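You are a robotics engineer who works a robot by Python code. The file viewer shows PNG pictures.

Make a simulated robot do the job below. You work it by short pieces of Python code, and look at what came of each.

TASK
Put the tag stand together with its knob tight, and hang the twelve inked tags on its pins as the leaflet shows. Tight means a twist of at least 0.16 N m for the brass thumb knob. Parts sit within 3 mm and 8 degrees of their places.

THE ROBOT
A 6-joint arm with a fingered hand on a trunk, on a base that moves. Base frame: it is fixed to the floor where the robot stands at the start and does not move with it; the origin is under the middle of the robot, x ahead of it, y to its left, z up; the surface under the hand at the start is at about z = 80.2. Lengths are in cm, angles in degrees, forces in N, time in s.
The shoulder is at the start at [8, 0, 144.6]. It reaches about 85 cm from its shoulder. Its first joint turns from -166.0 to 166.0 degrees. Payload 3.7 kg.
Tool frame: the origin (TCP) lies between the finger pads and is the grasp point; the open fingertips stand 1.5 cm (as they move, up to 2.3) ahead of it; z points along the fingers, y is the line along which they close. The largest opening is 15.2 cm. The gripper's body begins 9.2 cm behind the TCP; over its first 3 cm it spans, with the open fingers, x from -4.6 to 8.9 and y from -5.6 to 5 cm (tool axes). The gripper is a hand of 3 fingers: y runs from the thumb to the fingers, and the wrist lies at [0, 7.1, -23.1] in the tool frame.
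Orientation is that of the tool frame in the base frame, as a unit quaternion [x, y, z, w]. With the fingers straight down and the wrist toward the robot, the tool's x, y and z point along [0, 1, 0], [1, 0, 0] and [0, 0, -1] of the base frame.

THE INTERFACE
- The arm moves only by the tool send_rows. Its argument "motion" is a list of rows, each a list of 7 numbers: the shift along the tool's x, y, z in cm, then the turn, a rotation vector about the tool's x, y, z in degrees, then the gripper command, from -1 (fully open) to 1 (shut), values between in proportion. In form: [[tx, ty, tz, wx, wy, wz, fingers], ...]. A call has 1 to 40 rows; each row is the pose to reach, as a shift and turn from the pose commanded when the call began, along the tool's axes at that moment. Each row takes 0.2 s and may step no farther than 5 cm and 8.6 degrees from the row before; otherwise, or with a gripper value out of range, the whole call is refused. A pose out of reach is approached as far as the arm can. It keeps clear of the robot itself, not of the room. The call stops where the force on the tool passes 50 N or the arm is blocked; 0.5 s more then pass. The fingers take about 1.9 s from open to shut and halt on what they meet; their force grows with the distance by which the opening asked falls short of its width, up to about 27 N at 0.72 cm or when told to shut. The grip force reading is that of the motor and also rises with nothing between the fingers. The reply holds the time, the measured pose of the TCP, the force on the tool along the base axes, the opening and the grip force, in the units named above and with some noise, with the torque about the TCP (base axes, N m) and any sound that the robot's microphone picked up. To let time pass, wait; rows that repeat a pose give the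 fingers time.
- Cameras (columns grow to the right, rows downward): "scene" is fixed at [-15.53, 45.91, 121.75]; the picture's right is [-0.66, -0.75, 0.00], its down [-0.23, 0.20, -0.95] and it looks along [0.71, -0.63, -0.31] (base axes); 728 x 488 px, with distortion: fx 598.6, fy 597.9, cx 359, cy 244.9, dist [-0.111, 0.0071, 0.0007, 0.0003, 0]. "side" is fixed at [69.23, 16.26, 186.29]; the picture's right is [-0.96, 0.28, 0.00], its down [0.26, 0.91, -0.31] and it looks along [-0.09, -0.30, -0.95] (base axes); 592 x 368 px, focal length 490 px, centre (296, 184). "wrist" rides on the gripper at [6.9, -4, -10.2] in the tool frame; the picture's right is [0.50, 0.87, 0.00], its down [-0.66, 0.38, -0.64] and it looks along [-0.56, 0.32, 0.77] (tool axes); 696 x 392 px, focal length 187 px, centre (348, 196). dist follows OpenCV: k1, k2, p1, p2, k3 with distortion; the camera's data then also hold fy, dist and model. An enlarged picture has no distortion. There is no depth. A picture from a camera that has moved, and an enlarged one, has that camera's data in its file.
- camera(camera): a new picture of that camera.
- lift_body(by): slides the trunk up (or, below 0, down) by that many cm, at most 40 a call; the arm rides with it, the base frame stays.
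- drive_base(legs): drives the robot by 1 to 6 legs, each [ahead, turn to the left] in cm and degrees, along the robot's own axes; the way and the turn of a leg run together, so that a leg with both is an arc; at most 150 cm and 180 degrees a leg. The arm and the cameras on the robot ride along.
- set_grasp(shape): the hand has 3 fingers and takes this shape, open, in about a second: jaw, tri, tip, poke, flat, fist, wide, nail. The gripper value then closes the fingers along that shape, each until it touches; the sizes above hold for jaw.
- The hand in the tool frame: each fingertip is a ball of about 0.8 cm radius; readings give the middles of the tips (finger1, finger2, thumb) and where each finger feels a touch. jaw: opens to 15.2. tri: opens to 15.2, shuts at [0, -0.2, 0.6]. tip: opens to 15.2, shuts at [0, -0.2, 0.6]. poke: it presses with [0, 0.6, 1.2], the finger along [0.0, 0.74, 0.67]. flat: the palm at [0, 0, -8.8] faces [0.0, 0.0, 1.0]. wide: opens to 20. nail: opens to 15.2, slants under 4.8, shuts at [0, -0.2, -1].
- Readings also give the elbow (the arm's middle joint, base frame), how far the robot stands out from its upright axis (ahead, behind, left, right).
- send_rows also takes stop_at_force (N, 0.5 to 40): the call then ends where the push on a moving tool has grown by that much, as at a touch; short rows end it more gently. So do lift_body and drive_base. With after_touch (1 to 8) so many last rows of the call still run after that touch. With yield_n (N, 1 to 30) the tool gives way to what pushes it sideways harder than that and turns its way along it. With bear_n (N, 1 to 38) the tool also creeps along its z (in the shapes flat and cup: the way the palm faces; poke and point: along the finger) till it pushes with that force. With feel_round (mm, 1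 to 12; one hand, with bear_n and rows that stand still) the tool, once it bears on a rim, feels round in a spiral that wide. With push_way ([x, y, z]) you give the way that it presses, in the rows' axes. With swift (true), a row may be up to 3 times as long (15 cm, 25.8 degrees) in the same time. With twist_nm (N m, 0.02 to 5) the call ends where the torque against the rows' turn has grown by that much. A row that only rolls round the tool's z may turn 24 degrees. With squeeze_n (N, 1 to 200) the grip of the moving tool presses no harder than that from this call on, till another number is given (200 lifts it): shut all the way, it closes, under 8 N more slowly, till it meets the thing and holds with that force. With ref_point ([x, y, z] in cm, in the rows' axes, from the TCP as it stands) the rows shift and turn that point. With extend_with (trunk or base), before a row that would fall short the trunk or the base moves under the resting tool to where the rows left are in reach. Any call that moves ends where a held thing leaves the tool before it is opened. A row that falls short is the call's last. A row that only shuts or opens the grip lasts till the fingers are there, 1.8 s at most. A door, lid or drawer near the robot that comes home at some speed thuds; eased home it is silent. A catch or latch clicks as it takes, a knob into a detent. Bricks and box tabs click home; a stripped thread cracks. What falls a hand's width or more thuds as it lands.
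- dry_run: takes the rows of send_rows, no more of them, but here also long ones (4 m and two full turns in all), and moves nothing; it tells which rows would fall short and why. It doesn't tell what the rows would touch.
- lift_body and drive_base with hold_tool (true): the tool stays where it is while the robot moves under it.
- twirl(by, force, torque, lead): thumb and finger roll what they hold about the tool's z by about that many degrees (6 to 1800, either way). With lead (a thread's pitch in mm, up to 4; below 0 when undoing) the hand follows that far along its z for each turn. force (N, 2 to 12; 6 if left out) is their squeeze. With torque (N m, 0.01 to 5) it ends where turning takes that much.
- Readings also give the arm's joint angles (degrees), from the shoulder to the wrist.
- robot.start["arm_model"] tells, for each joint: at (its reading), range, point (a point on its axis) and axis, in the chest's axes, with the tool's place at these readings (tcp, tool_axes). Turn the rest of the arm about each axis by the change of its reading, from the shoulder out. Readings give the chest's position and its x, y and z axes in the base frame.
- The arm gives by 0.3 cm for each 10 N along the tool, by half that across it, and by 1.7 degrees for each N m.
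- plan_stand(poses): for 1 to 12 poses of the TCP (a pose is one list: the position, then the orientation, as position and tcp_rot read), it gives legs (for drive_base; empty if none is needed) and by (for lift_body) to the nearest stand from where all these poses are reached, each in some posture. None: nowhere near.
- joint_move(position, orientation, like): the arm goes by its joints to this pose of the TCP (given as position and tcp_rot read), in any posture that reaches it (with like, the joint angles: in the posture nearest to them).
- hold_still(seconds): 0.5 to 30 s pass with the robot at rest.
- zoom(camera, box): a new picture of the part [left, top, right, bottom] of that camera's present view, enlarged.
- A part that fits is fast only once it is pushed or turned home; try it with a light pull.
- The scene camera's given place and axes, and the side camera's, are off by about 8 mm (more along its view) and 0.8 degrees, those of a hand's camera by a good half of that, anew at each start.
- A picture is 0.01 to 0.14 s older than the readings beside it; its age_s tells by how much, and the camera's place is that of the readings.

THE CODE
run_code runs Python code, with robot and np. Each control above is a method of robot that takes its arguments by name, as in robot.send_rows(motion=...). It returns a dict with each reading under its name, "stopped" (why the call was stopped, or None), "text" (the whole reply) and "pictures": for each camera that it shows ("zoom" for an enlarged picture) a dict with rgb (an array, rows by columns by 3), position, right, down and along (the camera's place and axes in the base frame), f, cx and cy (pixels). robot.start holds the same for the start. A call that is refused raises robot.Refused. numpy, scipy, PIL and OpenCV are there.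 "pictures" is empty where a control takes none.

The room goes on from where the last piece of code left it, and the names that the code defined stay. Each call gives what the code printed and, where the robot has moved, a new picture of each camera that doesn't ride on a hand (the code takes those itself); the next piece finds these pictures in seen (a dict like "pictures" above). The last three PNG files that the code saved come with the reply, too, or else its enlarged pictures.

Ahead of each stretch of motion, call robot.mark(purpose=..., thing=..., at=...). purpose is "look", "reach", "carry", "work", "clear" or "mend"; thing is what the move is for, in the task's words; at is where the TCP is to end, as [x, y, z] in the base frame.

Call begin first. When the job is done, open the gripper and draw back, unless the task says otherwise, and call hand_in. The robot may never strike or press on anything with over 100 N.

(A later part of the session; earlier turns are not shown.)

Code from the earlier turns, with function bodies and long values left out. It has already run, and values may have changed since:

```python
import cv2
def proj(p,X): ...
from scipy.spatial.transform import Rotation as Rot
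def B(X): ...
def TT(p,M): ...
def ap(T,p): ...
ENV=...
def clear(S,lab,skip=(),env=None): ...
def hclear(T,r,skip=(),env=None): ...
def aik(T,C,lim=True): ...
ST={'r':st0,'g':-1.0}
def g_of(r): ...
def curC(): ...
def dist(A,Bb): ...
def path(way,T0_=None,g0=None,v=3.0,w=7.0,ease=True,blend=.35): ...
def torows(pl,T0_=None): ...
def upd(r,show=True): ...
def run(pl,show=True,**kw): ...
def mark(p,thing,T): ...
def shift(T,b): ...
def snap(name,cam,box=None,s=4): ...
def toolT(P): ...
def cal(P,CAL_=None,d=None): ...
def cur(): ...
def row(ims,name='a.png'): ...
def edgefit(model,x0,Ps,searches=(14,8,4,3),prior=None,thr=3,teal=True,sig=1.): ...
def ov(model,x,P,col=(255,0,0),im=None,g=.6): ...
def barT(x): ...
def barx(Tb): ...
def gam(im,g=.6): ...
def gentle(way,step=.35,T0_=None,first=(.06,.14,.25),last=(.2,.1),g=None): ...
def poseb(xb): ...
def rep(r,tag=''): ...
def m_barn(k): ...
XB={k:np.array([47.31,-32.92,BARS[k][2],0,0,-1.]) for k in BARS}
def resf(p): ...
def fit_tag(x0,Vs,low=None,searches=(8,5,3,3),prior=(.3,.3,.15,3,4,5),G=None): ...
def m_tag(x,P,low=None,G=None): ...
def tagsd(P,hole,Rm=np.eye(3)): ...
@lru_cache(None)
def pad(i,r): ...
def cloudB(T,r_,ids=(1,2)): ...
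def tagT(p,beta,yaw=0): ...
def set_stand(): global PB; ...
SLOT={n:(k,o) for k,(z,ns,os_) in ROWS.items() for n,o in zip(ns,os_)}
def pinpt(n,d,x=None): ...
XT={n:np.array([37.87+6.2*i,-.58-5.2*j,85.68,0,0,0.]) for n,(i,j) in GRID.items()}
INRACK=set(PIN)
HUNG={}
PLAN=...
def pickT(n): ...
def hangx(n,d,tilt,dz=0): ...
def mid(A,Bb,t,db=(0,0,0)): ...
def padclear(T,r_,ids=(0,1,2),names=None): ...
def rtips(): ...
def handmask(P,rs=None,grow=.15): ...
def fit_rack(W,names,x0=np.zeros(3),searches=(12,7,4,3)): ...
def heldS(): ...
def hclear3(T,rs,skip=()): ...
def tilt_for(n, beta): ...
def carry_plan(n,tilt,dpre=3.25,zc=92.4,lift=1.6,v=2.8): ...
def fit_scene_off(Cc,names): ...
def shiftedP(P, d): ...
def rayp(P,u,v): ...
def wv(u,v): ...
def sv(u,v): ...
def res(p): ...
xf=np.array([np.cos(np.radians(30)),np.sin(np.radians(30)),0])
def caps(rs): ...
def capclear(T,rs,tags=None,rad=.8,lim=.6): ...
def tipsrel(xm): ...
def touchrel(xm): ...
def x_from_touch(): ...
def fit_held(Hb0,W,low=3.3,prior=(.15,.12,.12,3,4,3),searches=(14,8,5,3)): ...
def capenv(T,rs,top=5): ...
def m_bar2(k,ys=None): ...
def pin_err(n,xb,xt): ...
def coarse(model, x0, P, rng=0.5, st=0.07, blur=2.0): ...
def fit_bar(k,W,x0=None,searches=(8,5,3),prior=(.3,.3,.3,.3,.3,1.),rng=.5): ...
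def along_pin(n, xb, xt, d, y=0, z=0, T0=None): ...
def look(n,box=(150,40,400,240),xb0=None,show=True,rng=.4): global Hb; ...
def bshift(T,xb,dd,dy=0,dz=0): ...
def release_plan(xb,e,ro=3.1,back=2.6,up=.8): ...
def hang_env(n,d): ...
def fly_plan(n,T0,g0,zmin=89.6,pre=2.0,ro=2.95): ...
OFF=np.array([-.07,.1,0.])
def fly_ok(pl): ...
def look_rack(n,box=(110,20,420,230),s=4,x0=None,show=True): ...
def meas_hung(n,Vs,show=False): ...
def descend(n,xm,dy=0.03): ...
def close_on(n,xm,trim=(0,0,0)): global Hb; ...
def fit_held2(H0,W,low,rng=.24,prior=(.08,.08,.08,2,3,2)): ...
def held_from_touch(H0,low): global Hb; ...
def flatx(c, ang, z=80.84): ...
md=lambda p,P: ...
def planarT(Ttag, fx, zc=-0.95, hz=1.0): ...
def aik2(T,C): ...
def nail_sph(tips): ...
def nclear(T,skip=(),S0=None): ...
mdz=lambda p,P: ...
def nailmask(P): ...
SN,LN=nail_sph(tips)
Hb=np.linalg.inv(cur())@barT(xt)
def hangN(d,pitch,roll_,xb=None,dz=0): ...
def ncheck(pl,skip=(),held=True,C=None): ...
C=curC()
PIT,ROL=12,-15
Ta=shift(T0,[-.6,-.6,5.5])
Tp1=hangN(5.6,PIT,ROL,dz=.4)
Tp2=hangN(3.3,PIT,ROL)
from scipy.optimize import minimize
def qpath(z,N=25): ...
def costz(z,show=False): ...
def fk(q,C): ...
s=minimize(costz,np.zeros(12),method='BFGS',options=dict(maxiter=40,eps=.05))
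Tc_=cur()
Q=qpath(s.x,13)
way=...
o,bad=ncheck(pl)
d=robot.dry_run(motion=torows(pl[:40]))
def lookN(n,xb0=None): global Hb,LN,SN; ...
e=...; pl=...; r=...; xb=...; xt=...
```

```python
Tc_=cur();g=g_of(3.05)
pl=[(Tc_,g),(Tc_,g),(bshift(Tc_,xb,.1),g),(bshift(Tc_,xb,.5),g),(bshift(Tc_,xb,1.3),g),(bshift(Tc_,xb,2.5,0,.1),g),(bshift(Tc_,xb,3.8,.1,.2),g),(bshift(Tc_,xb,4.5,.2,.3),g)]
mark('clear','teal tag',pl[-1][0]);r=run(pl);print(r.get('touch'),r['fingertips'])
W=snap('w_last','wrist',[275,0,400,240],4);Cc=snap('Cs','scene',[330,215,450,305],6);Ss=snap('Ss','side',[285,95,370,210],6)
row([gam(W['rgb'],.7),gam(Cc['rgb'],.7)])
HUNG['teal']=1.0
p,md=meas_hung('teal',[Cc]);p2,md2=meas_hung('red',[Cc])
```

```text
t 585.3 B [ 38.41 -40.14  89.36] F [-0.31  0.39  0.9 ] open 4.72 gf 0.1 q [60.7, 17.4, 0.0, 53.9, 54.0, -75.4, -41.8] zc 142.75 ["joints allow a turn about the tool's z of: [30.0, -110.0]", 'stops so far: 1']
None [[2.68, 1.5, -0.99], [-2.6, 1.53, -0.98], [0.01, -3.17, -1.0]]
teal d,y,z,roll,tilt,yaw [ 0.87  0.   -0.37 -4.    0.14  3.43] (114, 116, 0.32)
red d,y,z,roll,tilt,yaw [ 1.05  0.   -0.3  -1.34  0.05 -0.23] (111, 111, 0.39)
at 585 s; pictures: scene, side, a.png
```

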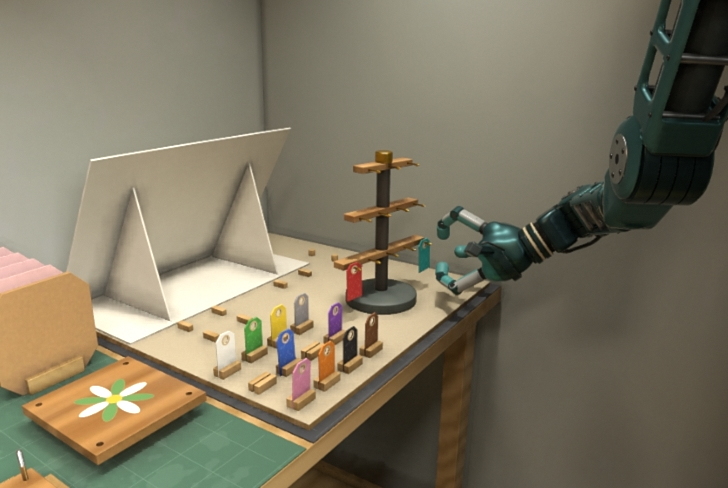

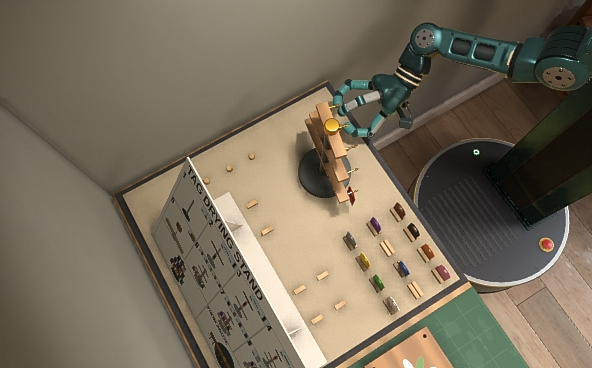

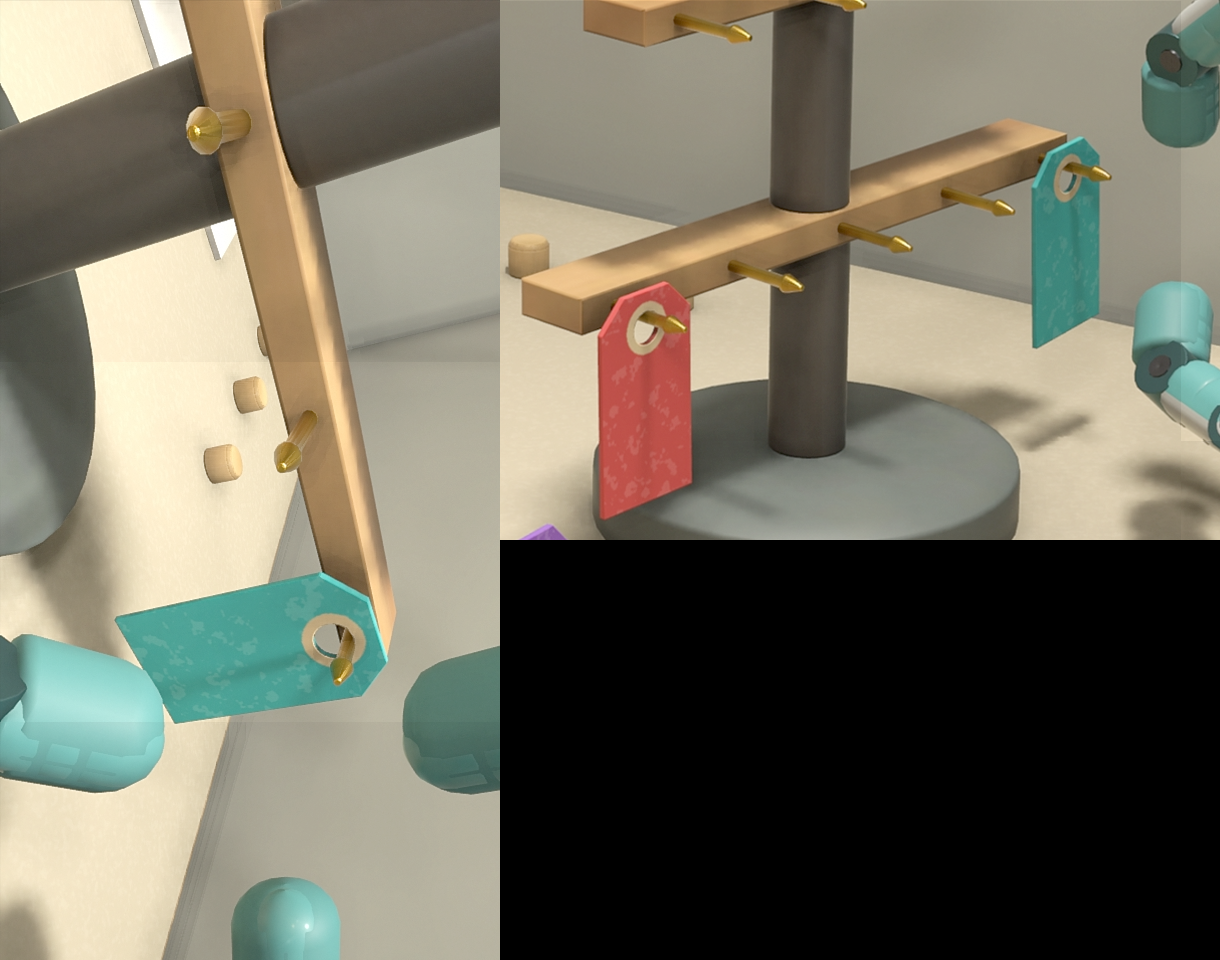

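```python
HUNG['teal']=.9;hang_env('teal',.9);hang_env('red',1.1)
W=snap('w_last','wrist',[275,0,400,240],5);SN,LN=nail_sph(np.array(ST['r']['fingertips']));nailmask(W)
xb,i1,mm=fit_bar('L',W,None,rng=.3);print(xb-XB['L'],i1)
x0=barx(barT(xb)@TT(np.array([-1.095-.9,-8.84,-.8]),Rot.from_rotvec(np.radians([-4,0,3])).as_matrix()))
xt,i2=fit_tag(x0,[W],prior=(.2,.1,.1,3,3,5),searches=(10,6,3));print(pin_err('teal',xb,xt),np.degrees(Rot.from_matrix(barT(xb)[:3,:3].T@barT(xt)[:3,:3]).as_rotvec()),i2)
XB['L'][5]+=.3;set_stand()
PT=-xf*1.54+[0,0,.6]
def Hfor(beta,dz): return np.linalg.inv(tagT(np.array([40,0,85.68+dz]),beta))@barT(np.array([40,0,85.68,0,0,0]))
def hungx(m): return np.r_[pinpt(m,HUNG[m])+[0,0,-.285],0,0,XB[SLOT[m][0]][5]]
sv_=dict(HUNG);envs=dict(ENV)
for n,d in[('yellow',1.0),('orange',1.62),('green',1.62),('pink',1.0),('blue',1.0),('brown',1.62),('purple',1.62),('black',1.0),('white',1.0),('grey',1.62)]:
    for m in HUNG:ENV.pop(m,None)
    print(n)
    for b in(14,18,22,26,30):
        Hb=Hfor(b-2,.1);T=poseb(hangx(n,d,2,-.1));tg={m:hungx(m) for m in HUNG}
        print('  ',b,capenv(T,[2.3,3.0,3.0],3),capclear(T,2.78,tg,rad=.75,lim=.3),capclear(T,3.0,tg,rad=.75,lim=.3),aik(T,curC()) is not None)
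    HUNG[n]=1.0
HUNG.clear();HUNG.update(sv_);ENV.clear();ENV.update(envs)
```

```text
[ 0.13 -0.1   0.06  0.04 -0.07  0.47] (204, 211, 0.43)
[ 1.03  0.14 -0.3 ] [-3.9   0.58  2.97] (110, 113, 0.37)
yellow
   14 [(-0.47, 'pS1', 'body'), (0.15, 'barL', 'thd'), (0.28, 'pM1', 'th1')] {} {} True
   18 [(0.2, 'barL', 'thd'), (0.29, 'pM1', 'th1'), (0.41, 'pL1', 'thd')] {} {} True
   22 [(0.24, 'barL', 'tht'), (0.41, 'pL1', 'thd'), (0.41, 'pL3', 'f2d')] {} {} True
   26 [(0.25, 'barL', 'tht'), (0.4, 'pL1', 'thd'), (0.4, 'pL3', 'f2d')] {} {} True
   30 [(0.25, 'barL', 'tht'), (0.4, 'pL1', 'thd'), (0.4, 'pL3', 'f2d')] {} {} True
orange
   14 [(0.33, 'pS2', 'body'), (0.34, 'pM2', 'th1'), (0.4, 'pL2', 'thd')] {'f2-red': -0.09, 'th-yellow': -0.02} {'f2-red': -0.24, 'th-yellow': -0.16} True
   18 [(0.41, 'pL2', 'thd'), (0.41, 'pL4', 'f2d'), (0.56, 'pM2', 'th1')] {'f2-red': -0.08, 'th-yellow': 0.01} {'f2-red': -0.22, 'th-yellow': -0.13} True
   22 [(0.41, 'pL2', 'thd'), (0.41, 'pL4', 'f2d'), (0.8, 'spP', 'thm')] {'f2-red': -0.07, 'th-yellow': 0.01} {'f2-red': -0.22, 'th-yellow': -0.13} True
   26 [(0.4, 'pL2', 'thd'), (0.4, 'pL4', 'f2d'), (0.87, 'barL', 'tht')] {'f2-red': -0.07, 'th-yellow': 0.02} {'f2-red': -0.22, 'th-yellow': -0.13} True
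   30 [(0.4, 'pL2', 'thd'), (0.4, 'pL4', 'f2d'), (0.87, 'barL', 'tht')] {'f2-red': -0.07, 'th-yellow': 0.02} {'f2-red': -0.22, 'th-yellow': -0.13} True
green
   14 [(-0.12, 'pS0', 'body'), (0.35, 'pM0', 'th1'), (0.4, 'pL0', 'thd')] {'f2-yellow': -0.02, 'th-teal': 0.06} {'f2-yellow': -0.16, 'th-teal': -0.08} True
   18 [(0.41, 'pL0', 'thd'), (0.41, 'pL2', 'f2d'), (0.58, 'pM0', 'th1')] {'f2-yellow': 0.01, 'th-teal': 0.09} {'f2-yellow': -0.13, 'th-teal': -0.04} True
   22 [(0.41, 'pL0', 'thd'), (0.41, 'pL2', 'f2d'), (0.78, 'spP', 'f2m')] {'f2-yellow': 0.01, 'th-teal': 0.1} {'f2-yellow': -0.13, 'th-teal': -0.04} True
   26 [(0.4, 'pL0', 'thd'), (0.4, 'pL2', 'f2d'), (0.87, 'barL', 'tht')] {'f2-yellow': 0.02, 'th-teal': 0.11} {'f2-yellow': -0.13, 'th-teal': -0.04} True
   30 [(0.4, 'pL0', 'thd'), (0.4, 'pL2', 'f2d'), (0.87, 'barL', 'tht')] {'f2-yellow': 0.02, 'th-teal': 0.11} {'f2-yellow': -0.13, 'th-teal': -0.04} True
pink
   14 [(0.13, 'pS1', 'f21'), (0.15, 'barM', 'thd'), (0.25, 'spP', 'f2t')] {} {} True
   18 [(0.12, 'pS1', 'f21'), (0.2, 'barM', 'thd'), (0.25, 'spP', 'f2t')] {} {} True
   22 [(0.24, 'barM', 'tht'), (0.25, 'spP', 'f2t'), (0.34, 'pS1', 'f21')] {} {} True
   26 [(0.25, 'barM', 'tht'), (0.25, 'spP', 'f2t'), (0.4, 'pM0', 'thd')] {} {} True
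   30 [(0.25, 'barM', 'tht'), (0.25, 'spP', 'f2t'), (0.4, 'pM0', 'thd')] {} {} True
blue
   14 [(0.15, 'barM', 'thd'), (0.23, 'spP', 'th4'), (0.4, 'pM2', 'thd')] {} {} True
   18 [(0.2, 'barM', 'thd'), (0.41, 'pM2', 'thd'), (0.51, 'spP', 'th4')] {} {} True
   22 [(0.24, 'barM', 'tht'), (0.41, 'pM2', 'thd'), (0.81, 'spP', 'th4')] {} {} True
   26 [(0.25, 'barM', 'tht'), (0.4, 'pM2', 'thd'), (0.89, 'pS1', 'th3')] {} {} True
   30 [(0.25, 'barM', 'tht'), (0.4, 'pM2', 'thd'), (1.0, 'pS1', 'th3')] {} {} True
brown
   14 [(0.12, 'pS0', 'f21'), (0.4, 'pM1', 'f2d'), (0.77, 'barM', 'f2d')] {'f2-pink': -0.02} {'f2-pink': -0.16} True
   18 [(0.27, 'pS0', 'f21'), (0.41, 'pM1', 'f2d'), (0.81, 'barM', 'f2d')] {'f2-pink': 0.01} {'f2-pink': -0.13} True
   22 [(0.41, 'pM1', 'f2d'), (0.59, 'pS0', 'f21'), (0.86, 'barM', 'f2t')] {'f2-pink': 0.01} {'f2-pink': -0.13} True
   26 [(0.4, 'pM1', 'f2d'), (0.84, 'pS0', 'f22'), (0.87, 'barM', 'f2t')] {'f2-pink': 0.02} {'f2-pink': -0.13} True
   30 [(0.4, 'pM1', 'f2d'), (0.87, 'barM', 'f2t'), (1.17, 'pS0', 'f22')] {'f2-pink': 0.02} {'f2-pink': -0.13} True
purple
   14 [(0.29, 'pS2', 'f21'), (0.4, 'pM1', 'thd'), (0.4, 'pM3', 'f2d')] {'f2-blue': -0.02, 'th-pink': -0.02} {'f2-blue': -0.16, 'th-pink': -0.16} True
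   18 [(0.41, 'pM1', 'thd'), (0.41, 'pM3', 'f2d'), (0.6, 'pS2', 'f21')] {'f2-blue': 0.01, 'th-pink': 0.01} {'f2-blue': -0.13, 'th-pink': -0.13} True
   22 [(0.41, 'pM1', 'thd'), (0.41, 'pM3', 'f2d'), (0.82, 'pS0', 'th3')] {'f2-blue': 0.01, 'th-pink': 0.01} {'f2-blue': -0.13, 'th-pink': -0.13} True
   26 [(0.4, 'pM1', 'thd'), (0.4, 'pM3', 'f2d'), (0.87, 'barM', 'tht')] {'f2-blue': 0.02, 'th-pink': 0.02} {'f2-blue': -0.13, 'th-pink': -0.13} True
   30 [(0.4, 'pM1', 'thd'), (0.4, 'pM3', 'f2d'), (0.87, 'barM', 'tht')] {'f2-blue': 0.02, 'th-pink': 0.02} {'f2-blue': -0.13, 'th-pink': -0.13} True
black
   14 [(-0.42, 'post', 'thm'), (0.15, 'barS', 'thd'), (0.4, 'pS1', 'thd')] {} {} True
   18 [(-0.26, 'post', 'thm'), (0.2, 'barS', 'thd'), (0.41, 'pS1', 'thd')] {} {} True
   22 [(-0.13, 'post', 'thm'), (0.24, 'barS', 'tht'), (0.41, 'pS1', 'thd')] {} {} True
   26 [(0.01, 'post', 'thm'), (0.25, 'barS', 'tht'), (0.4, 'pS1', 'thd')] {} {} True
   30 [(0.15, 'post', 'thm'), (0.25, 'barS', 'tht'), (0.4, 'pS1', 'thd')] {} {} True
white
   14 [(-0.42, 'post', 'f2m'), (0.15, 'barS', 'f2d'), (0.4, 'pS1', 'f2d')] {} {} True
   18 [(-0.26, 'post', 'f2m'), (0.2, 'barS', 'f2d'), (0.41, 'pS1', 'f2d')] {} {} True
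   22 [(-0.12, 'post', 'f2m'), (0.24, 'barS', 'f2t'), (0.41, 'pS1', 'f2d')] {} {} True
   26 [(0.02, 'post', 'f2m'), (0.25, 'barS', 'f2t'), (0.4, 'pS1', 'f2d')] {} {} True
   30 [(0.16, 'post', 'f2m'), (0.25, 'barS', 'f2t'), (0.4, 'pS1', 'f2d')] {} {} True
grey
   14 [(0.4, 'pS0', 'thd'), (0.4, 'pS2', 'f2d'), (0.77, 'barS', 'thd')] {'f2-black': -0.02, 'th-white': -0.02} {'f2-black': -0.16, 'th-white': -0.16} True
   18 [(0.41, 'pS0', 'thd'), (0.41, 'pS2', 'f2d'), (0.81, 'barS', 'thd')] {'f2-black': 0.01, 'th-white': 0.01} {'f2-black': -0.13, 'th-white': -0.13} True
   22 [(0.41, 'pS0', 'thd'), (0.41, 'pS2', 'f2d'), (0.86, 'barS', 'tht')] {'f2-black': 0.01, 'th-white': 0.01} {'f2-black': -0.13, 'th-white': -0.13} True
   26 [(0.4, 'pS0', 'thd'), (0.4, 'pS2', 'f2d'), (0.87, 'barS', 'tht')] {'f2-black': 0.02, 'th-white': 0.02} {'f2-black': -0.13, 'th-white': -0.13} True
   30 [(0.4, 'pS0', 'thd'), (0.4, 'pS2', 'f2d'), (0.87, 'barS', 'tht')] {'f2-black': 0.02, 'th-white': 0.02} {'f2-black': -0.13, 'th-white': -0.13} True
at 585 s; pictures: 1797_zoom.png, 1798_zoom.png, 1799_zoom.png
```

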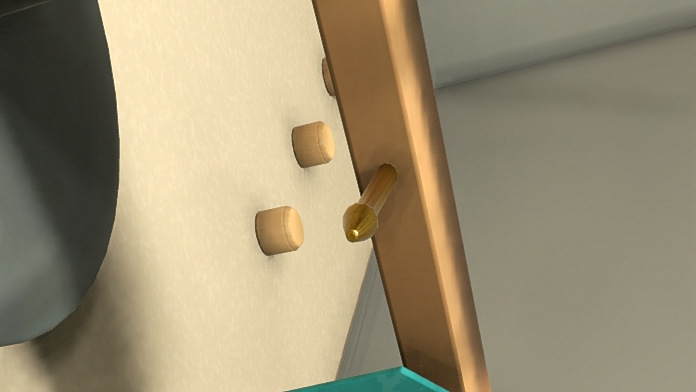

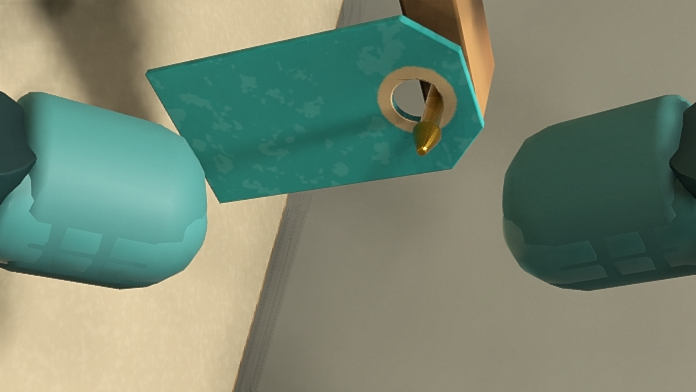

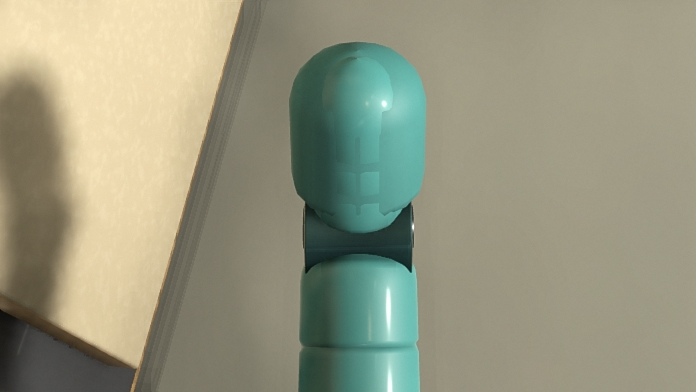

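```python
PLAN['yellow']=(20,.1,0,23,1.0)
Tp=shift(pickT('yellow'),OFF);C=curC()
for dz in(5,6,7,8):
    T=shift(Tp,[-.5,0,dz]);print(dz,min(hclear(T,r_)[0] for r_ in(3,4,5.5,7,8.4)),nclear(T)[0],aik2(T,C))
Tsh=shift(Tp,[-.5,0,6.5]);qa=aik(cur(),C);qb=aik(Tsh,C)
keys=[k for k in ENV if k in('table','wall','spP','base','post') or k in INRACK or k in HUNG or k[:2] in('pL','pM','pS') or k[:3]=='bar'];E2={k:ENV[k] for k in keys}
def costz(z,show=False):
    Q=qpath(z,17);c=0;Ts=[fk(q,C)[0] for q in Q];P=np.array([B(T[:3,3]) for T in Ts]);mn=[]
    for T in Ts[1:-1]:
        S=SN.copy();S[:,:3]=ap(T,S[:,:3]);cl=clear(S,LN,env=E2);mn.append(cl[0]);c+=sum(max(0,2.6-d)**2 for d,_,_ in cl[:4])*8
    c+=(np.diff(P,axis=0)**2).sum()*.5+sum(dist(a,b)[1]**2 for a,b in zip(Ts,Ts[1:]))*.01+(np.maximum(0,Q[:,4]+25)**2).sum()*.1
    if show:
        for q,p_,T in zip(Q,P,Ts):print(q.round(),p_.round(1),B(T[:3,2]).round(2))
        print(sorted(mn)[:4])
    return c
s=minimize(costz,np.zeros(12),method='BFGS',options=dict(maxiter=30,eps=.05));costz(s.x,True)
```

```text
5 (1.44, 'black', 'f19') (4.19, 'blue', 'f18') [array([  -6.,   15.,   84.,  -42.,  -66., -102.])]
6 (1.88, 'black', 'f19') (4.97, 'blue', 'f18') [array([  -6.,   15.,   87.,  -41.,  -68., -104.])]
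7 (2.56, 'black', 'f19') (5.81, 'blue', 'f18') [array([  -6.,   15.,   88.,  -41.,  -69., -105.])]
8 (3.35, 'black', 'f19') (6.68, 'blue', 'f17') [array([  -6.,   15.,   90.,  -40.,  -71., -107.])]
[ 61.  17.  54.  54. -75. -42.] [ 38.4 -40.1  89.3] [ 0.96 -0.18 -0.23]
[ 58.  13.  65.  47. -77. -44.] [ 38.6 -36.9  89.9] [ 0.96 -0.09 -0.25]
[ 55.   9.  75.  39. -79. -46.] [ 38.4 -34.1  90.7] [ 0.96 -0.02 -0.28]
[ 52.   6.  84.  33. -81. -49.] [ 38.1 -31.5  91.6] [ 0.94  0.05 -0.32]
[ 48.   3.  92.  26. -84. -52.] [ 38.  -29.2  92.7] [ 0.92  0.12 -0.37]
[ 45.   2.  98.  21. -86. -56.] [ 38.  -26.9  93.7] [ 0.89  0.19 -0.42]
[ 41.   2. 102.  16. -88. -61.] [ 38.3 -24.8  94.5] [ 0.84  0.25 -0.48]
[ 37.   3. 104.  11. -90. -66.] [ 38.8 -22.7  94.9] [ 0.78  0.32 -0.53]
[ 32.   5. 104.   7. -92. -72.] [ 39.6 -20.8  95.1] [ 0.71  0.38 -0.59]
[ 27.   7. 103.   3. -92. -78.] [ 40.5 -18.9  95. ] [ 0.62  0.42 -0.66]
[ 22.   9. 102.  -2. -92. -83.] [ 41.4 -17.2  94.7] [ 0.54  0.44 -0.72]
[ 18.  11.  99.  -7. -91. -88.] [ 42.5 -15.7  94.1] [ 0.46  0.43 -0.78]
[ 13.  13.  97. -12. -88. -93.] [ 43.5 -14.5  93.5] [ 0.39  0.38 -0.84]
[  8.  14.  94. -19. -84. -96.] [ 44.6 -13.5  92.9] [ 0.35  0.31 -0.89]
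[  3.  15.  92. -26. -80. -99.] [ 45.7 -12.8  92.4] [ 0.32  0.22 -0.92]
[  -1.   15.   90.  -33.  -74. -102.] [ 46.8 -12.   92.2] [ 0.32  0.11 -0.94]
[  -6.   15.   88.  -41.  -68. -104.] [ 48.  -10.9  92.3] [ 0.34  0.   -0.94]
[(2.55, 'pM3', 'f27'), (2.56, 'pM3', 'th4'), (2.59, 'pM3', 'f27'), (2.88, 'pM3', 'th4')]
at 585 s; pictures: none, as the robot has not moved
```

```python
Q=qpath(s.x,13);way=[(fk(q,C)[0],None) for q in Q[1:-1]]+[(Tsh,g_of(3.1))]
pl=path(way,v=2.8,w=7.2);o,bad=ncheck(pl,held=False)
if not bad and o[0][0]>1.5:
    mark('reach','yellow tag',Tp);r=run(pl)
    if not r['stopped']:
        r=upd(robot.set_grasp(shape='tip'));ST['g']=-1.
        Tpre=shift(Tp,[0,0,2.0])
        pl=path([(shift(Tsh,[.1,0,-.6]),g_of(4.4)),(shift(Tpre,[0,0,1.3]),g_of(3.0)),(Tpre,g_of(3.0))],v=1.2,w=5);pl+=[pl[-1]]
        if fly_ok(pl)>.2:
            r=run(pl,squeeze_n=3);print(r['fingertips'])
            x,xm_=look_rack('yellow',box=(130,20,460,260))
```

```text
26 unreach [] [(2.3, 'pM3', 'f2', 11), (2.46, 'pM3', 'th', 19), (2.59, 'pS2', 'f2', 12), (2.85, 'pM2', 'f2', 9), (2.87, 'barM', 'th', 20), (2.95, 'pM0', 'f1', 0), (3.03, 'red', 'th', 19)] 
 q [  -6.    2.   57.  -41.  -92. -104.] [ 60.  16. 104.  52. -68. -42.] step [3. 3. 7. 5. 3. 4.]
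t 591.0 B [ 48.07 -10.95  92.4 ] F [ 0.36 -0.2  -0.6 ] open 4.72 gf 0.1 q [-6.1, 14.5, 0.0, 88.0, -40.9, -68.7, -104.4] zc 142.75 ["joints allow a turn about the tool's z of: [90.0, -50.0]", 'stops so far: 1']
t 591.9 B [ 48.08 -10.99  92.41] F [0.18 0.26 0.3 ] open 14.13 gf 0.0 q [-6.0, 14.5, 0.0, 88.1, -40.8, -68.7, -104.3] zc 142.75 ['stops so far: 1']
rack clearance (1.06, 10)
t 595.6 B [ 48.52 -10.86  87.76] F [ 0.04 -0.22 -0.9 ] open 4.4 gf 0.1 q [-6.0, 15.2, 0.0, 77.0, -43.9, -60.6, -97.0] zc 142.75 ["joints allow a turn about the tool's z of: [300.0, -50.0]", 'stops so far: 1']
[[2.42, 1.46, 0.62], [-2.44, 1.38, 0.52], [0.03, -2.97, 0.62]]
['green', 'yellow', 'grey', 'blue', 'purple', 'white'] [0.07 0.02 0.11] (399, 414, 0.57) yellow [ 0.   -0.   -0.    0.19 -0.26 -0.59] (92, 92, 0.33)
at 596 s; pictures: scene, side, a.png
```

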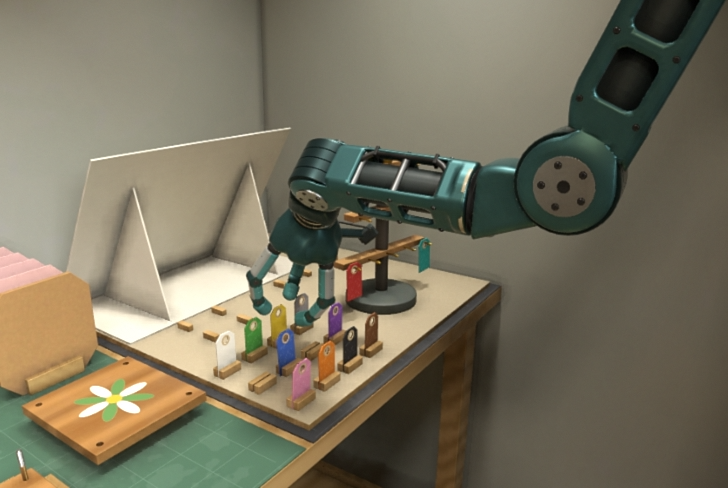

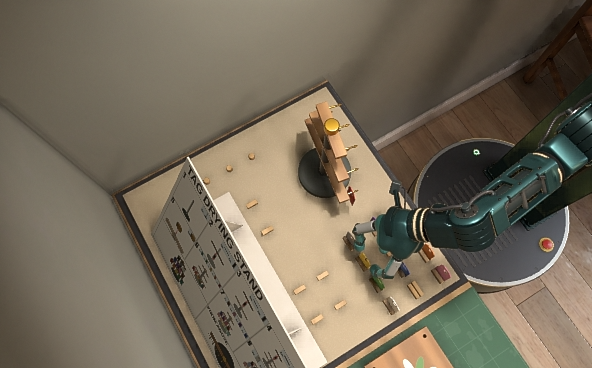

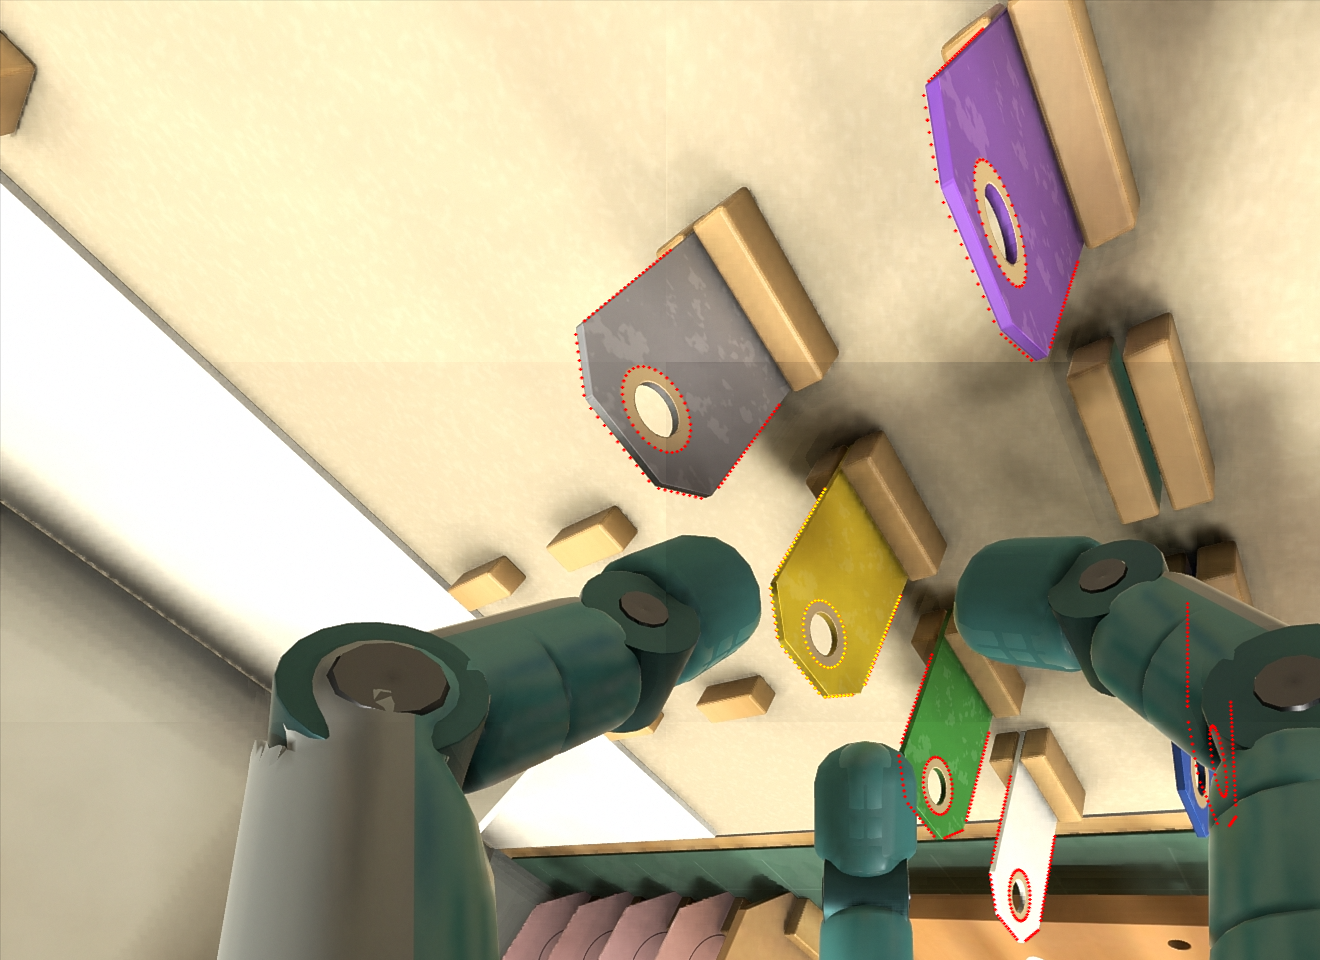

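```python
xm=xm_.copy()
r=descend('yellow',xm,dy=.02);print(r['fingertips'])
x,xm=look_rack('yellow',box=(150,60,440,260),x0=x);print(tipsrel(xm));H0=np.linalg.inv(cur())@barT(xm);print('hole',H0[:3,3],H0[:3,3]@xf)
```

```text
rows 8 unreach [] clear [(1.25, 'hteal', 'f1', 6), (2.31, 'table', 'f1', 6), (5.96, 'barL', 'th', 6), (6.08, 'pM3', 'cam', 0), (12.1, 'column', 'arm', 0)]
  qmin [ -6.  15.  71. -46. -60. -97.] qmax [ -6.  16.  76. -44. -58. -93.] maxstep [0. 0. 1. 0. 1. 1.]
t 597.4 B [ 48.76 -10.98  86.01] F [ 0.39 -0.1  -0.9 ] open 4.25 gf 0.1 q [-6.0, 16.7, 0.0, 71.0, -46.0, -58.1, -93.2] zc 142.75 ["joints allow a turn about the tool's z of: [300.0, -50.0]", 'stops so far: 1']
None
[[2.6, 1.46, 0.55], [-2.61, 1.48, 0.6], [0.06, -3.08, 0.66]]
['green', 'yellow', 'grey', 'blue', 'purple', 'white'] [ 0.01  0.15 -0.23] (206, 243, 0.57) yellow [ 0.05  0.02  0.07  0.19  0.1  -0.08] (85, 86, 0.36)
[[-4.21 -0.14 -1.25]
 [ 0.05  2.47  0.21]
 [ 0.02 -2.81  0.17]]
hole [-1.27 -0.6   0.8 ] -1.4047054256041471
at 597 s; pictures: scene, side, a.png
```

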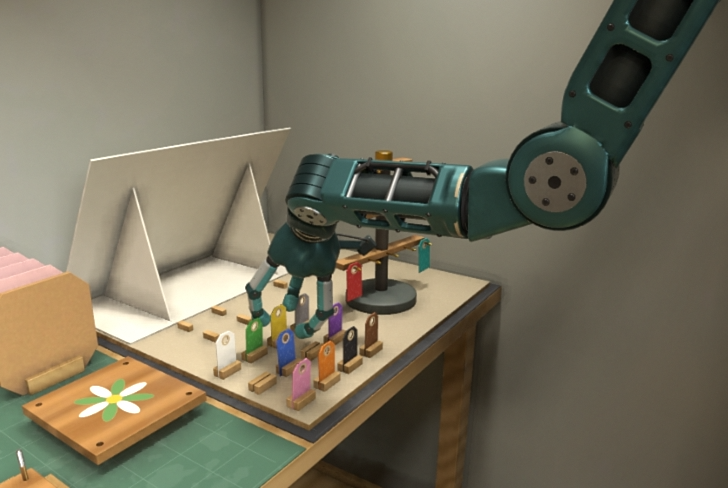

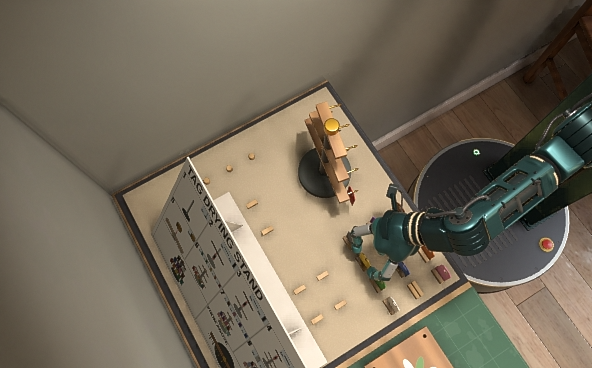

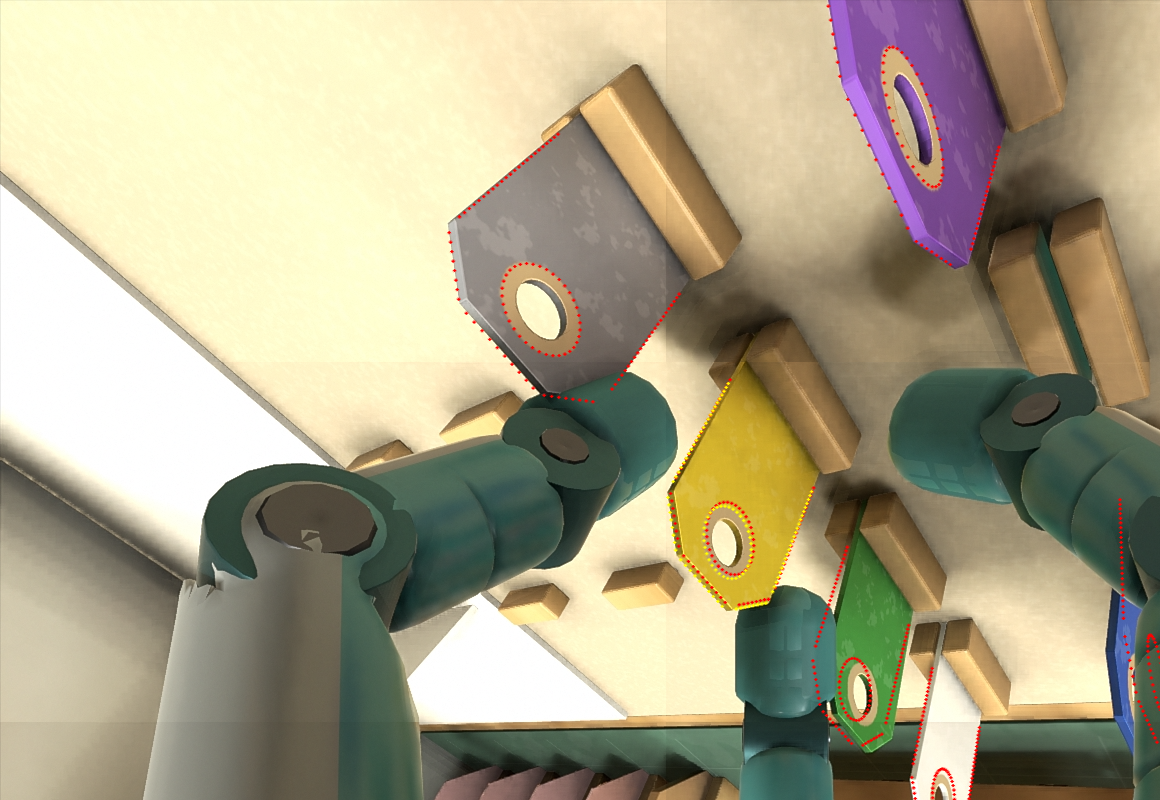

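```python
W=snap('w_rack','wrist',[150,20,460,290],4);handmask(W,grow=.05)
for nm in(['yellow','white','purple'],['white','purple'],['yellow','white'],['yellow','purple'],['yellow','grey']):
    _,_,model=fit_rack(W,nm,OFF,searches=(3,));x1,_=coarse(lambda x,P:model(x[:3],P),np.r_[0,.1,0,0,0,0],W,.36,.045)
    x_,info,model=fit_rack(W,nm,x1[:3],searches=(6,4,3));print(nm,x_,info)
    if len(nm)==3:x=x_;md0=model
im=ov(md0,x,W,g=1)
for m in('green','grey','yellow','blue'):
    x0=XT[m]+np.r_[x,0,0,0];W['tc']=ap(np.linalg.inv(barT(x0)),cal(W)['position'])
    def mdl(p,P,m=m):
        xx=XT[m].copy();xx[:3]=np.r_[XT[m][0]-4.8*np.radians(XT[m][4])+p[0]+4.8*np.radians(p[2]),XT[m][1]+p[1],85.68]+x;xx[4]=p[2];return m_tag(xx,P,3.3)
    best=max([edgefit(mdl,np.array([0,dy,l]),[W],searches=(6,4,3),prior=[.03,.3,3],teal=False) for l in(-3,0,3) for dy in(-.2,0,.2)],key=lambda a:a[1][0]);print(m,best)
    im=ov(mdl,best[0],W,im=im,col=(0,0,255))
row([im])
```

```text
['yellow', 'white', 'purple'] [-0.01  0.14 -0.1 ] (219, 233, 0.61)
['white', 'purple'] [-0.01  0.14 -0.1 ] (131, 146, 0.57)
['yellow', 'white'] [ 0.02  0.15 -0.1 ] (165, 166, 0.58)
['yellow', 'purple'] [-0.01  0.14 -0.09] (141, 147, 0.51)
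['yellow', 'grey'] [-0.02  0.12 -0.22] (124, 127, 0.65)
green (array([ 0.06,  0.06, -3.18]), (84, 85, 0.55))
grey (array([ 0.  , -0.02, -1.57]), (88, 89, 0.52))
yellow (array([ 0.01, -0.  , -0.01]), (71, 71, 0.51))
blue (array([-0.  ,  0.43,  3.03]), (21, 22, 0.14))
at 597 s; pictures: a.png
```

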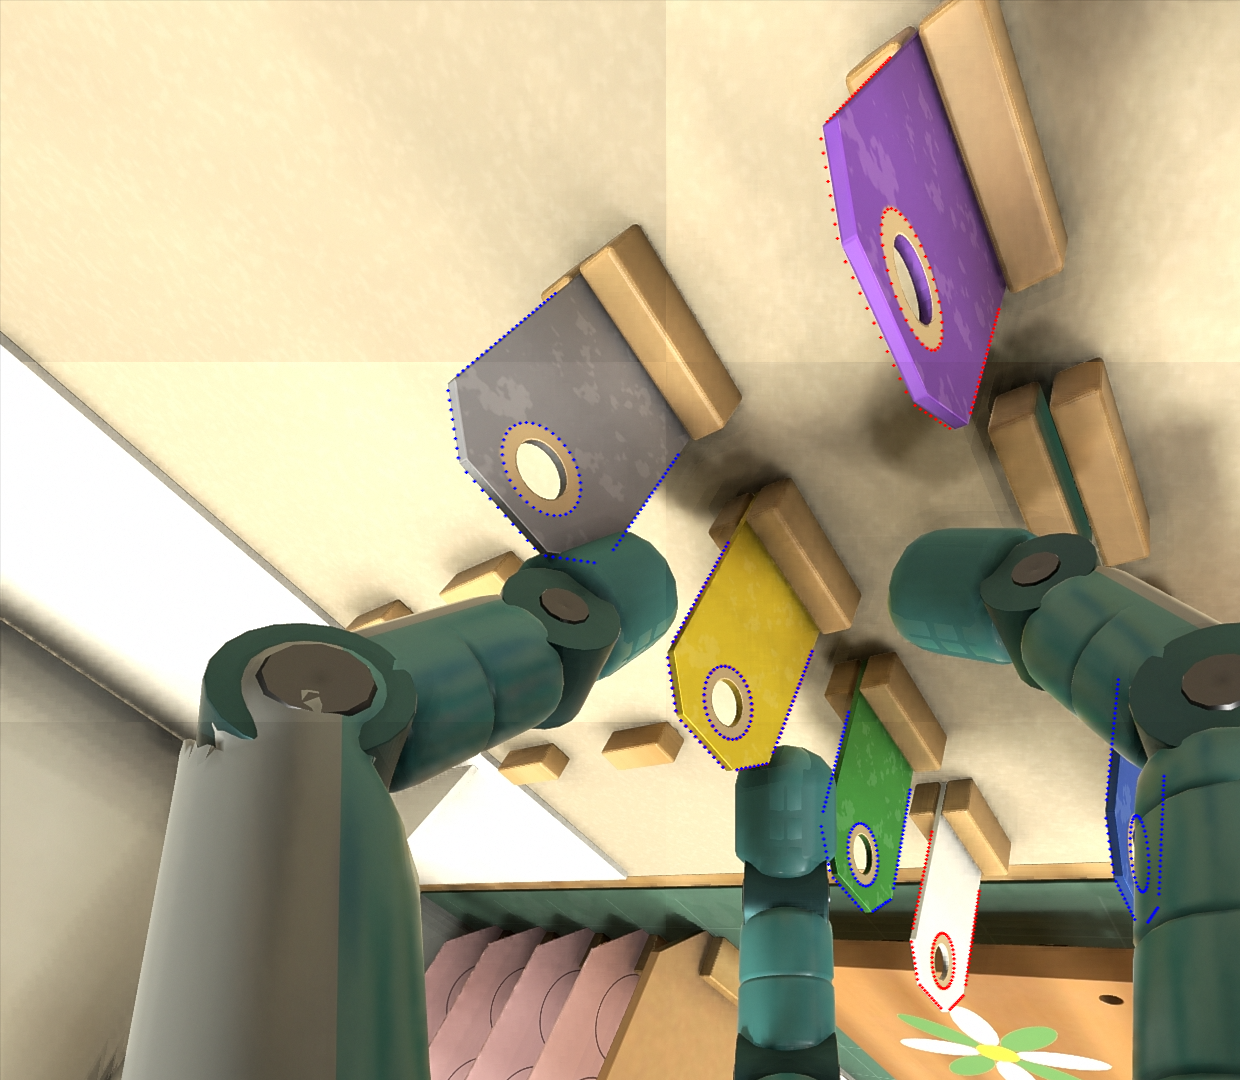

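```python
XT['green']=XT['green']+[-.21,.06,0,0,-3.2,0];XT['grey']=XT['grey']+[-.13,-.02,0,0,-1.6,0]
xm=XT['yellow']+np.r_[x,0,0,0]
def trim_of(xm,dz=.1):
    d=xm[:3]+[np.radians(xm[4])*dz,0,dz]-B(ap(cur(),PT));return d
print(trim_of(xm),tipsrel(xm))
```

```text
[-0.13  0.07 -0.07] [[-4.14 -0.09 -1.31]
 [ 0.13  2.51  0.16]
 [ 0.09 -2.77  0.09]]
at 597 s; pictures: none, as the robot has not moved
```

```python
def quick_rack(n,names,x0,box=(150,20,460,290),s=4):
    W=snap('w_rack','wrist',list(box),s);handmask(W,grow=.05)
    _,_,model=fit_rack(W,names,x0,searches=(3,));x1,_=coarse(lambda x,P:model(x[:3],P),np.r_[x0,0,0,0],W,.36,.045)
    x_,info,model=fit_rack(W,names,x1[:3],searches=(6,4,3))
    xm,i2=fit_tag(XT[n]+np.r_[x_,0,0,0],[W],low=3.3,prior=(.1,.03,.01,.3,2,.5),searches=(6,4,3));print(x_,info,'tag',xm-XT[n]-np.r_[x_,0,0,0],i2);return x_,xm
def close_on(n,xm,trim=(0,0,0),sq=3):
    H0=np.linalg.inv(cur())@barT(xm)
    T1=shift(cur(),trim);r=run([(T1,g_of(2.3))]*3,squeeze_n=sq,show=False);rep(r);t=r.get('touch');print(t,r['fingertips'])
    if t and t[1] and t[2]:print('touch depth',-np.array(t[1])@xf,-np.array(t[2])@xf,'before',-H0[:3,3]@xf)
    return held_from_touch(H0,3.3)
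T1=shift(cur(),trim_of(xm));r=run([(T1,ST['g'])]*2,show=False)
x,xm=quick_rack('yellow',['yellow','white','purple'],x);tr=trim_of(xm);print('left to trim',tr)
if abs(tr[0])<.07 and abs(tr[2])<.15 and abs(tr[1])<.2:xt=close_on('yellow',xm)
```

```text
[-0.07  0.12  0.  ] (214, 225, 0.65) tag [ 0.01 -0.   -0.    0.03 -0.1  -0.57] (86, 87, 0.34)
left to trim [-0.03  0.02 -0.05]
 t 599.4 az 118.2 B [ 48.59 -10.95  85.76] F [ 1.02 -1.21  0.8 ] M [0.06, 0.0, 0.0] gf 3.5 r [1.76 2.6  2.57] None []
[None, [-2.08, 1.03, 0.59], [-0.26, -2.03, 0.66]] [[1.52, 0.88, 0.37], [-2.23, 1.33, 0.73], [0.0, -2.57, 0.7]]
touch depth 1.2863328398716327 1.240166604983954 before 1.4597368393456769
hole [-1.24 -0.6   0.64] depth -1.3704179721482732 [ 50.04 -10.83  85.85  -0.08  -3.12  -0.43] (67, 68, 0.35)
[[-3.07 -0.11 -0.64]
 [-0.08  2.16 -0.12]
 [-0.06 -2.33 -0.08]] [None, [-0.1, 1.83, 0.02], [-0.11, -1.73, -0.06]]
at 599 s; pictures: scene, side, a.png
```

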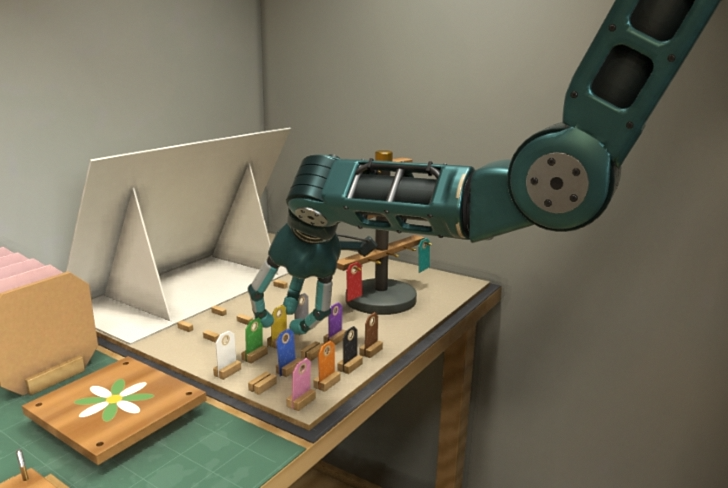

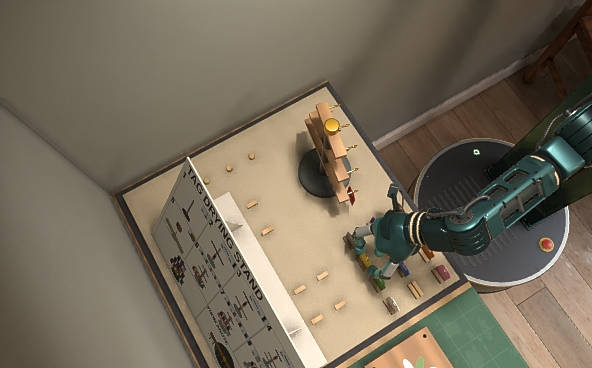

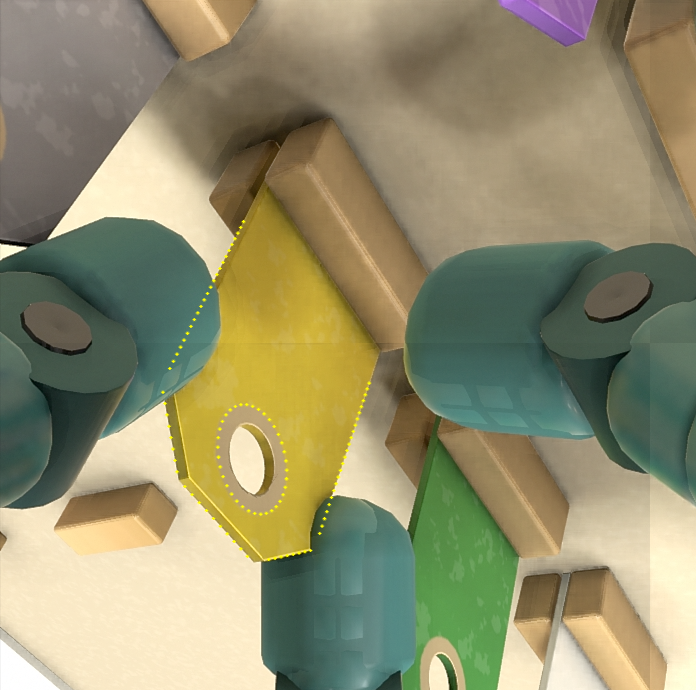

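```python
def test_lift(n,h=.72,low=3.8):
    global Hb
    Tc_=cur();pl=[(shift(Tc_,[.05*z/h,0,z]),ST['g']) for z in np.array([.15,.45,.8,1.])*h]
    r=run(pl,show=False);rep(r);t=r.get('touch');print(t,r['fingertips'])
    if not(t and t[1] and t[2]):return False
    print('touch depth',-np.array(t[1])@xf,-np.array(t[2])@xf,'apart',np.linalg.norm(np.array(t[1])-t[2]))
    W=snap('w_held','wrist',[290,120,406,235],6);handmask(W,grow=-.05);H1=Hb.copy()
    Hb,xt,info=fit_held2(Hb,W,low,rng=.08);print('hole',Hb[:3,3],'depth',-Hb[:3,3]@xf,'was',-H1[:3,3]@xf,xt,info);print(tipsrel(xt),touchrel(xt))
    row([ov(lambda x,P:m_tag(x,P,low),xt,W,col=(255,0,255),g=.8)],'a.png');return True
n='yellow';mark('carry','yellow tag',poseb(hangx(n,1.0,5)));test_lift(n)
INRACK.discard(n);ENV.pop(n,None)
for b in(20,22,24):
    tl=tilt_for(n,b);T=poseb(hangx(n,1.0,tl,-.1));print(b,tl,capenv(T,[1.7,3.0,3.0],4))
```

```text
t 600.5 az 118.4 B [ 48.85 -10.92  86.45] F [-0.5  -0.69  0.2 ] M [-0.01, -0.02, 0.0] gf 3.1 r [1.76 2.65 2.62] None []
[None, [-1.99, 0.79, 0.72], [-0.24, -1.97, 0.7]] [[1.52, 0.88, 0.37], [-2.31, 1.3, 0.74], [-0.06, -2.62, 0.61]]
touch depth 1.328390553531033 1.1928460969082653 apart 3.268103425535979
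hole [-1.29 -0.56  0.72] depth 1.393214797003509 was 1.3704179721482732 [ 50.35 -10.62  86.27  -0.36  -0.37  -0.96] (70, 71, 0.3)
[[-3.09 -0.19 -0.71]
 [-0.06  2.12 -0.02]
 [-0.03 -2.4   0.09]] [None, [-0.08, 1.52, -0.01], [-0.17, -1.75, -0.05]]
20 0.75 [(0.08, 'barL', 'tht'), (0.31, 'pL1', 'thd'), (0.4, 'pM2', 'f21'), (0.51, 'pM1', 'th1')]
22 2.75 [(0.1, 'barL', 'tht'), (0.31, 'pL1', 'thd'), (0.51, 'pM2', 'f21'), (0.58, 'pL3', 'f2d')]
24 4.75 [(0.12, 'barL', 'tht'), (0.31, 'pL1', 'thd'), (0.58, 'pL3', 'f2d'), (0.66, 'pM2', 'f21')]
at 601 s; pictures: scene, side, a.png
```

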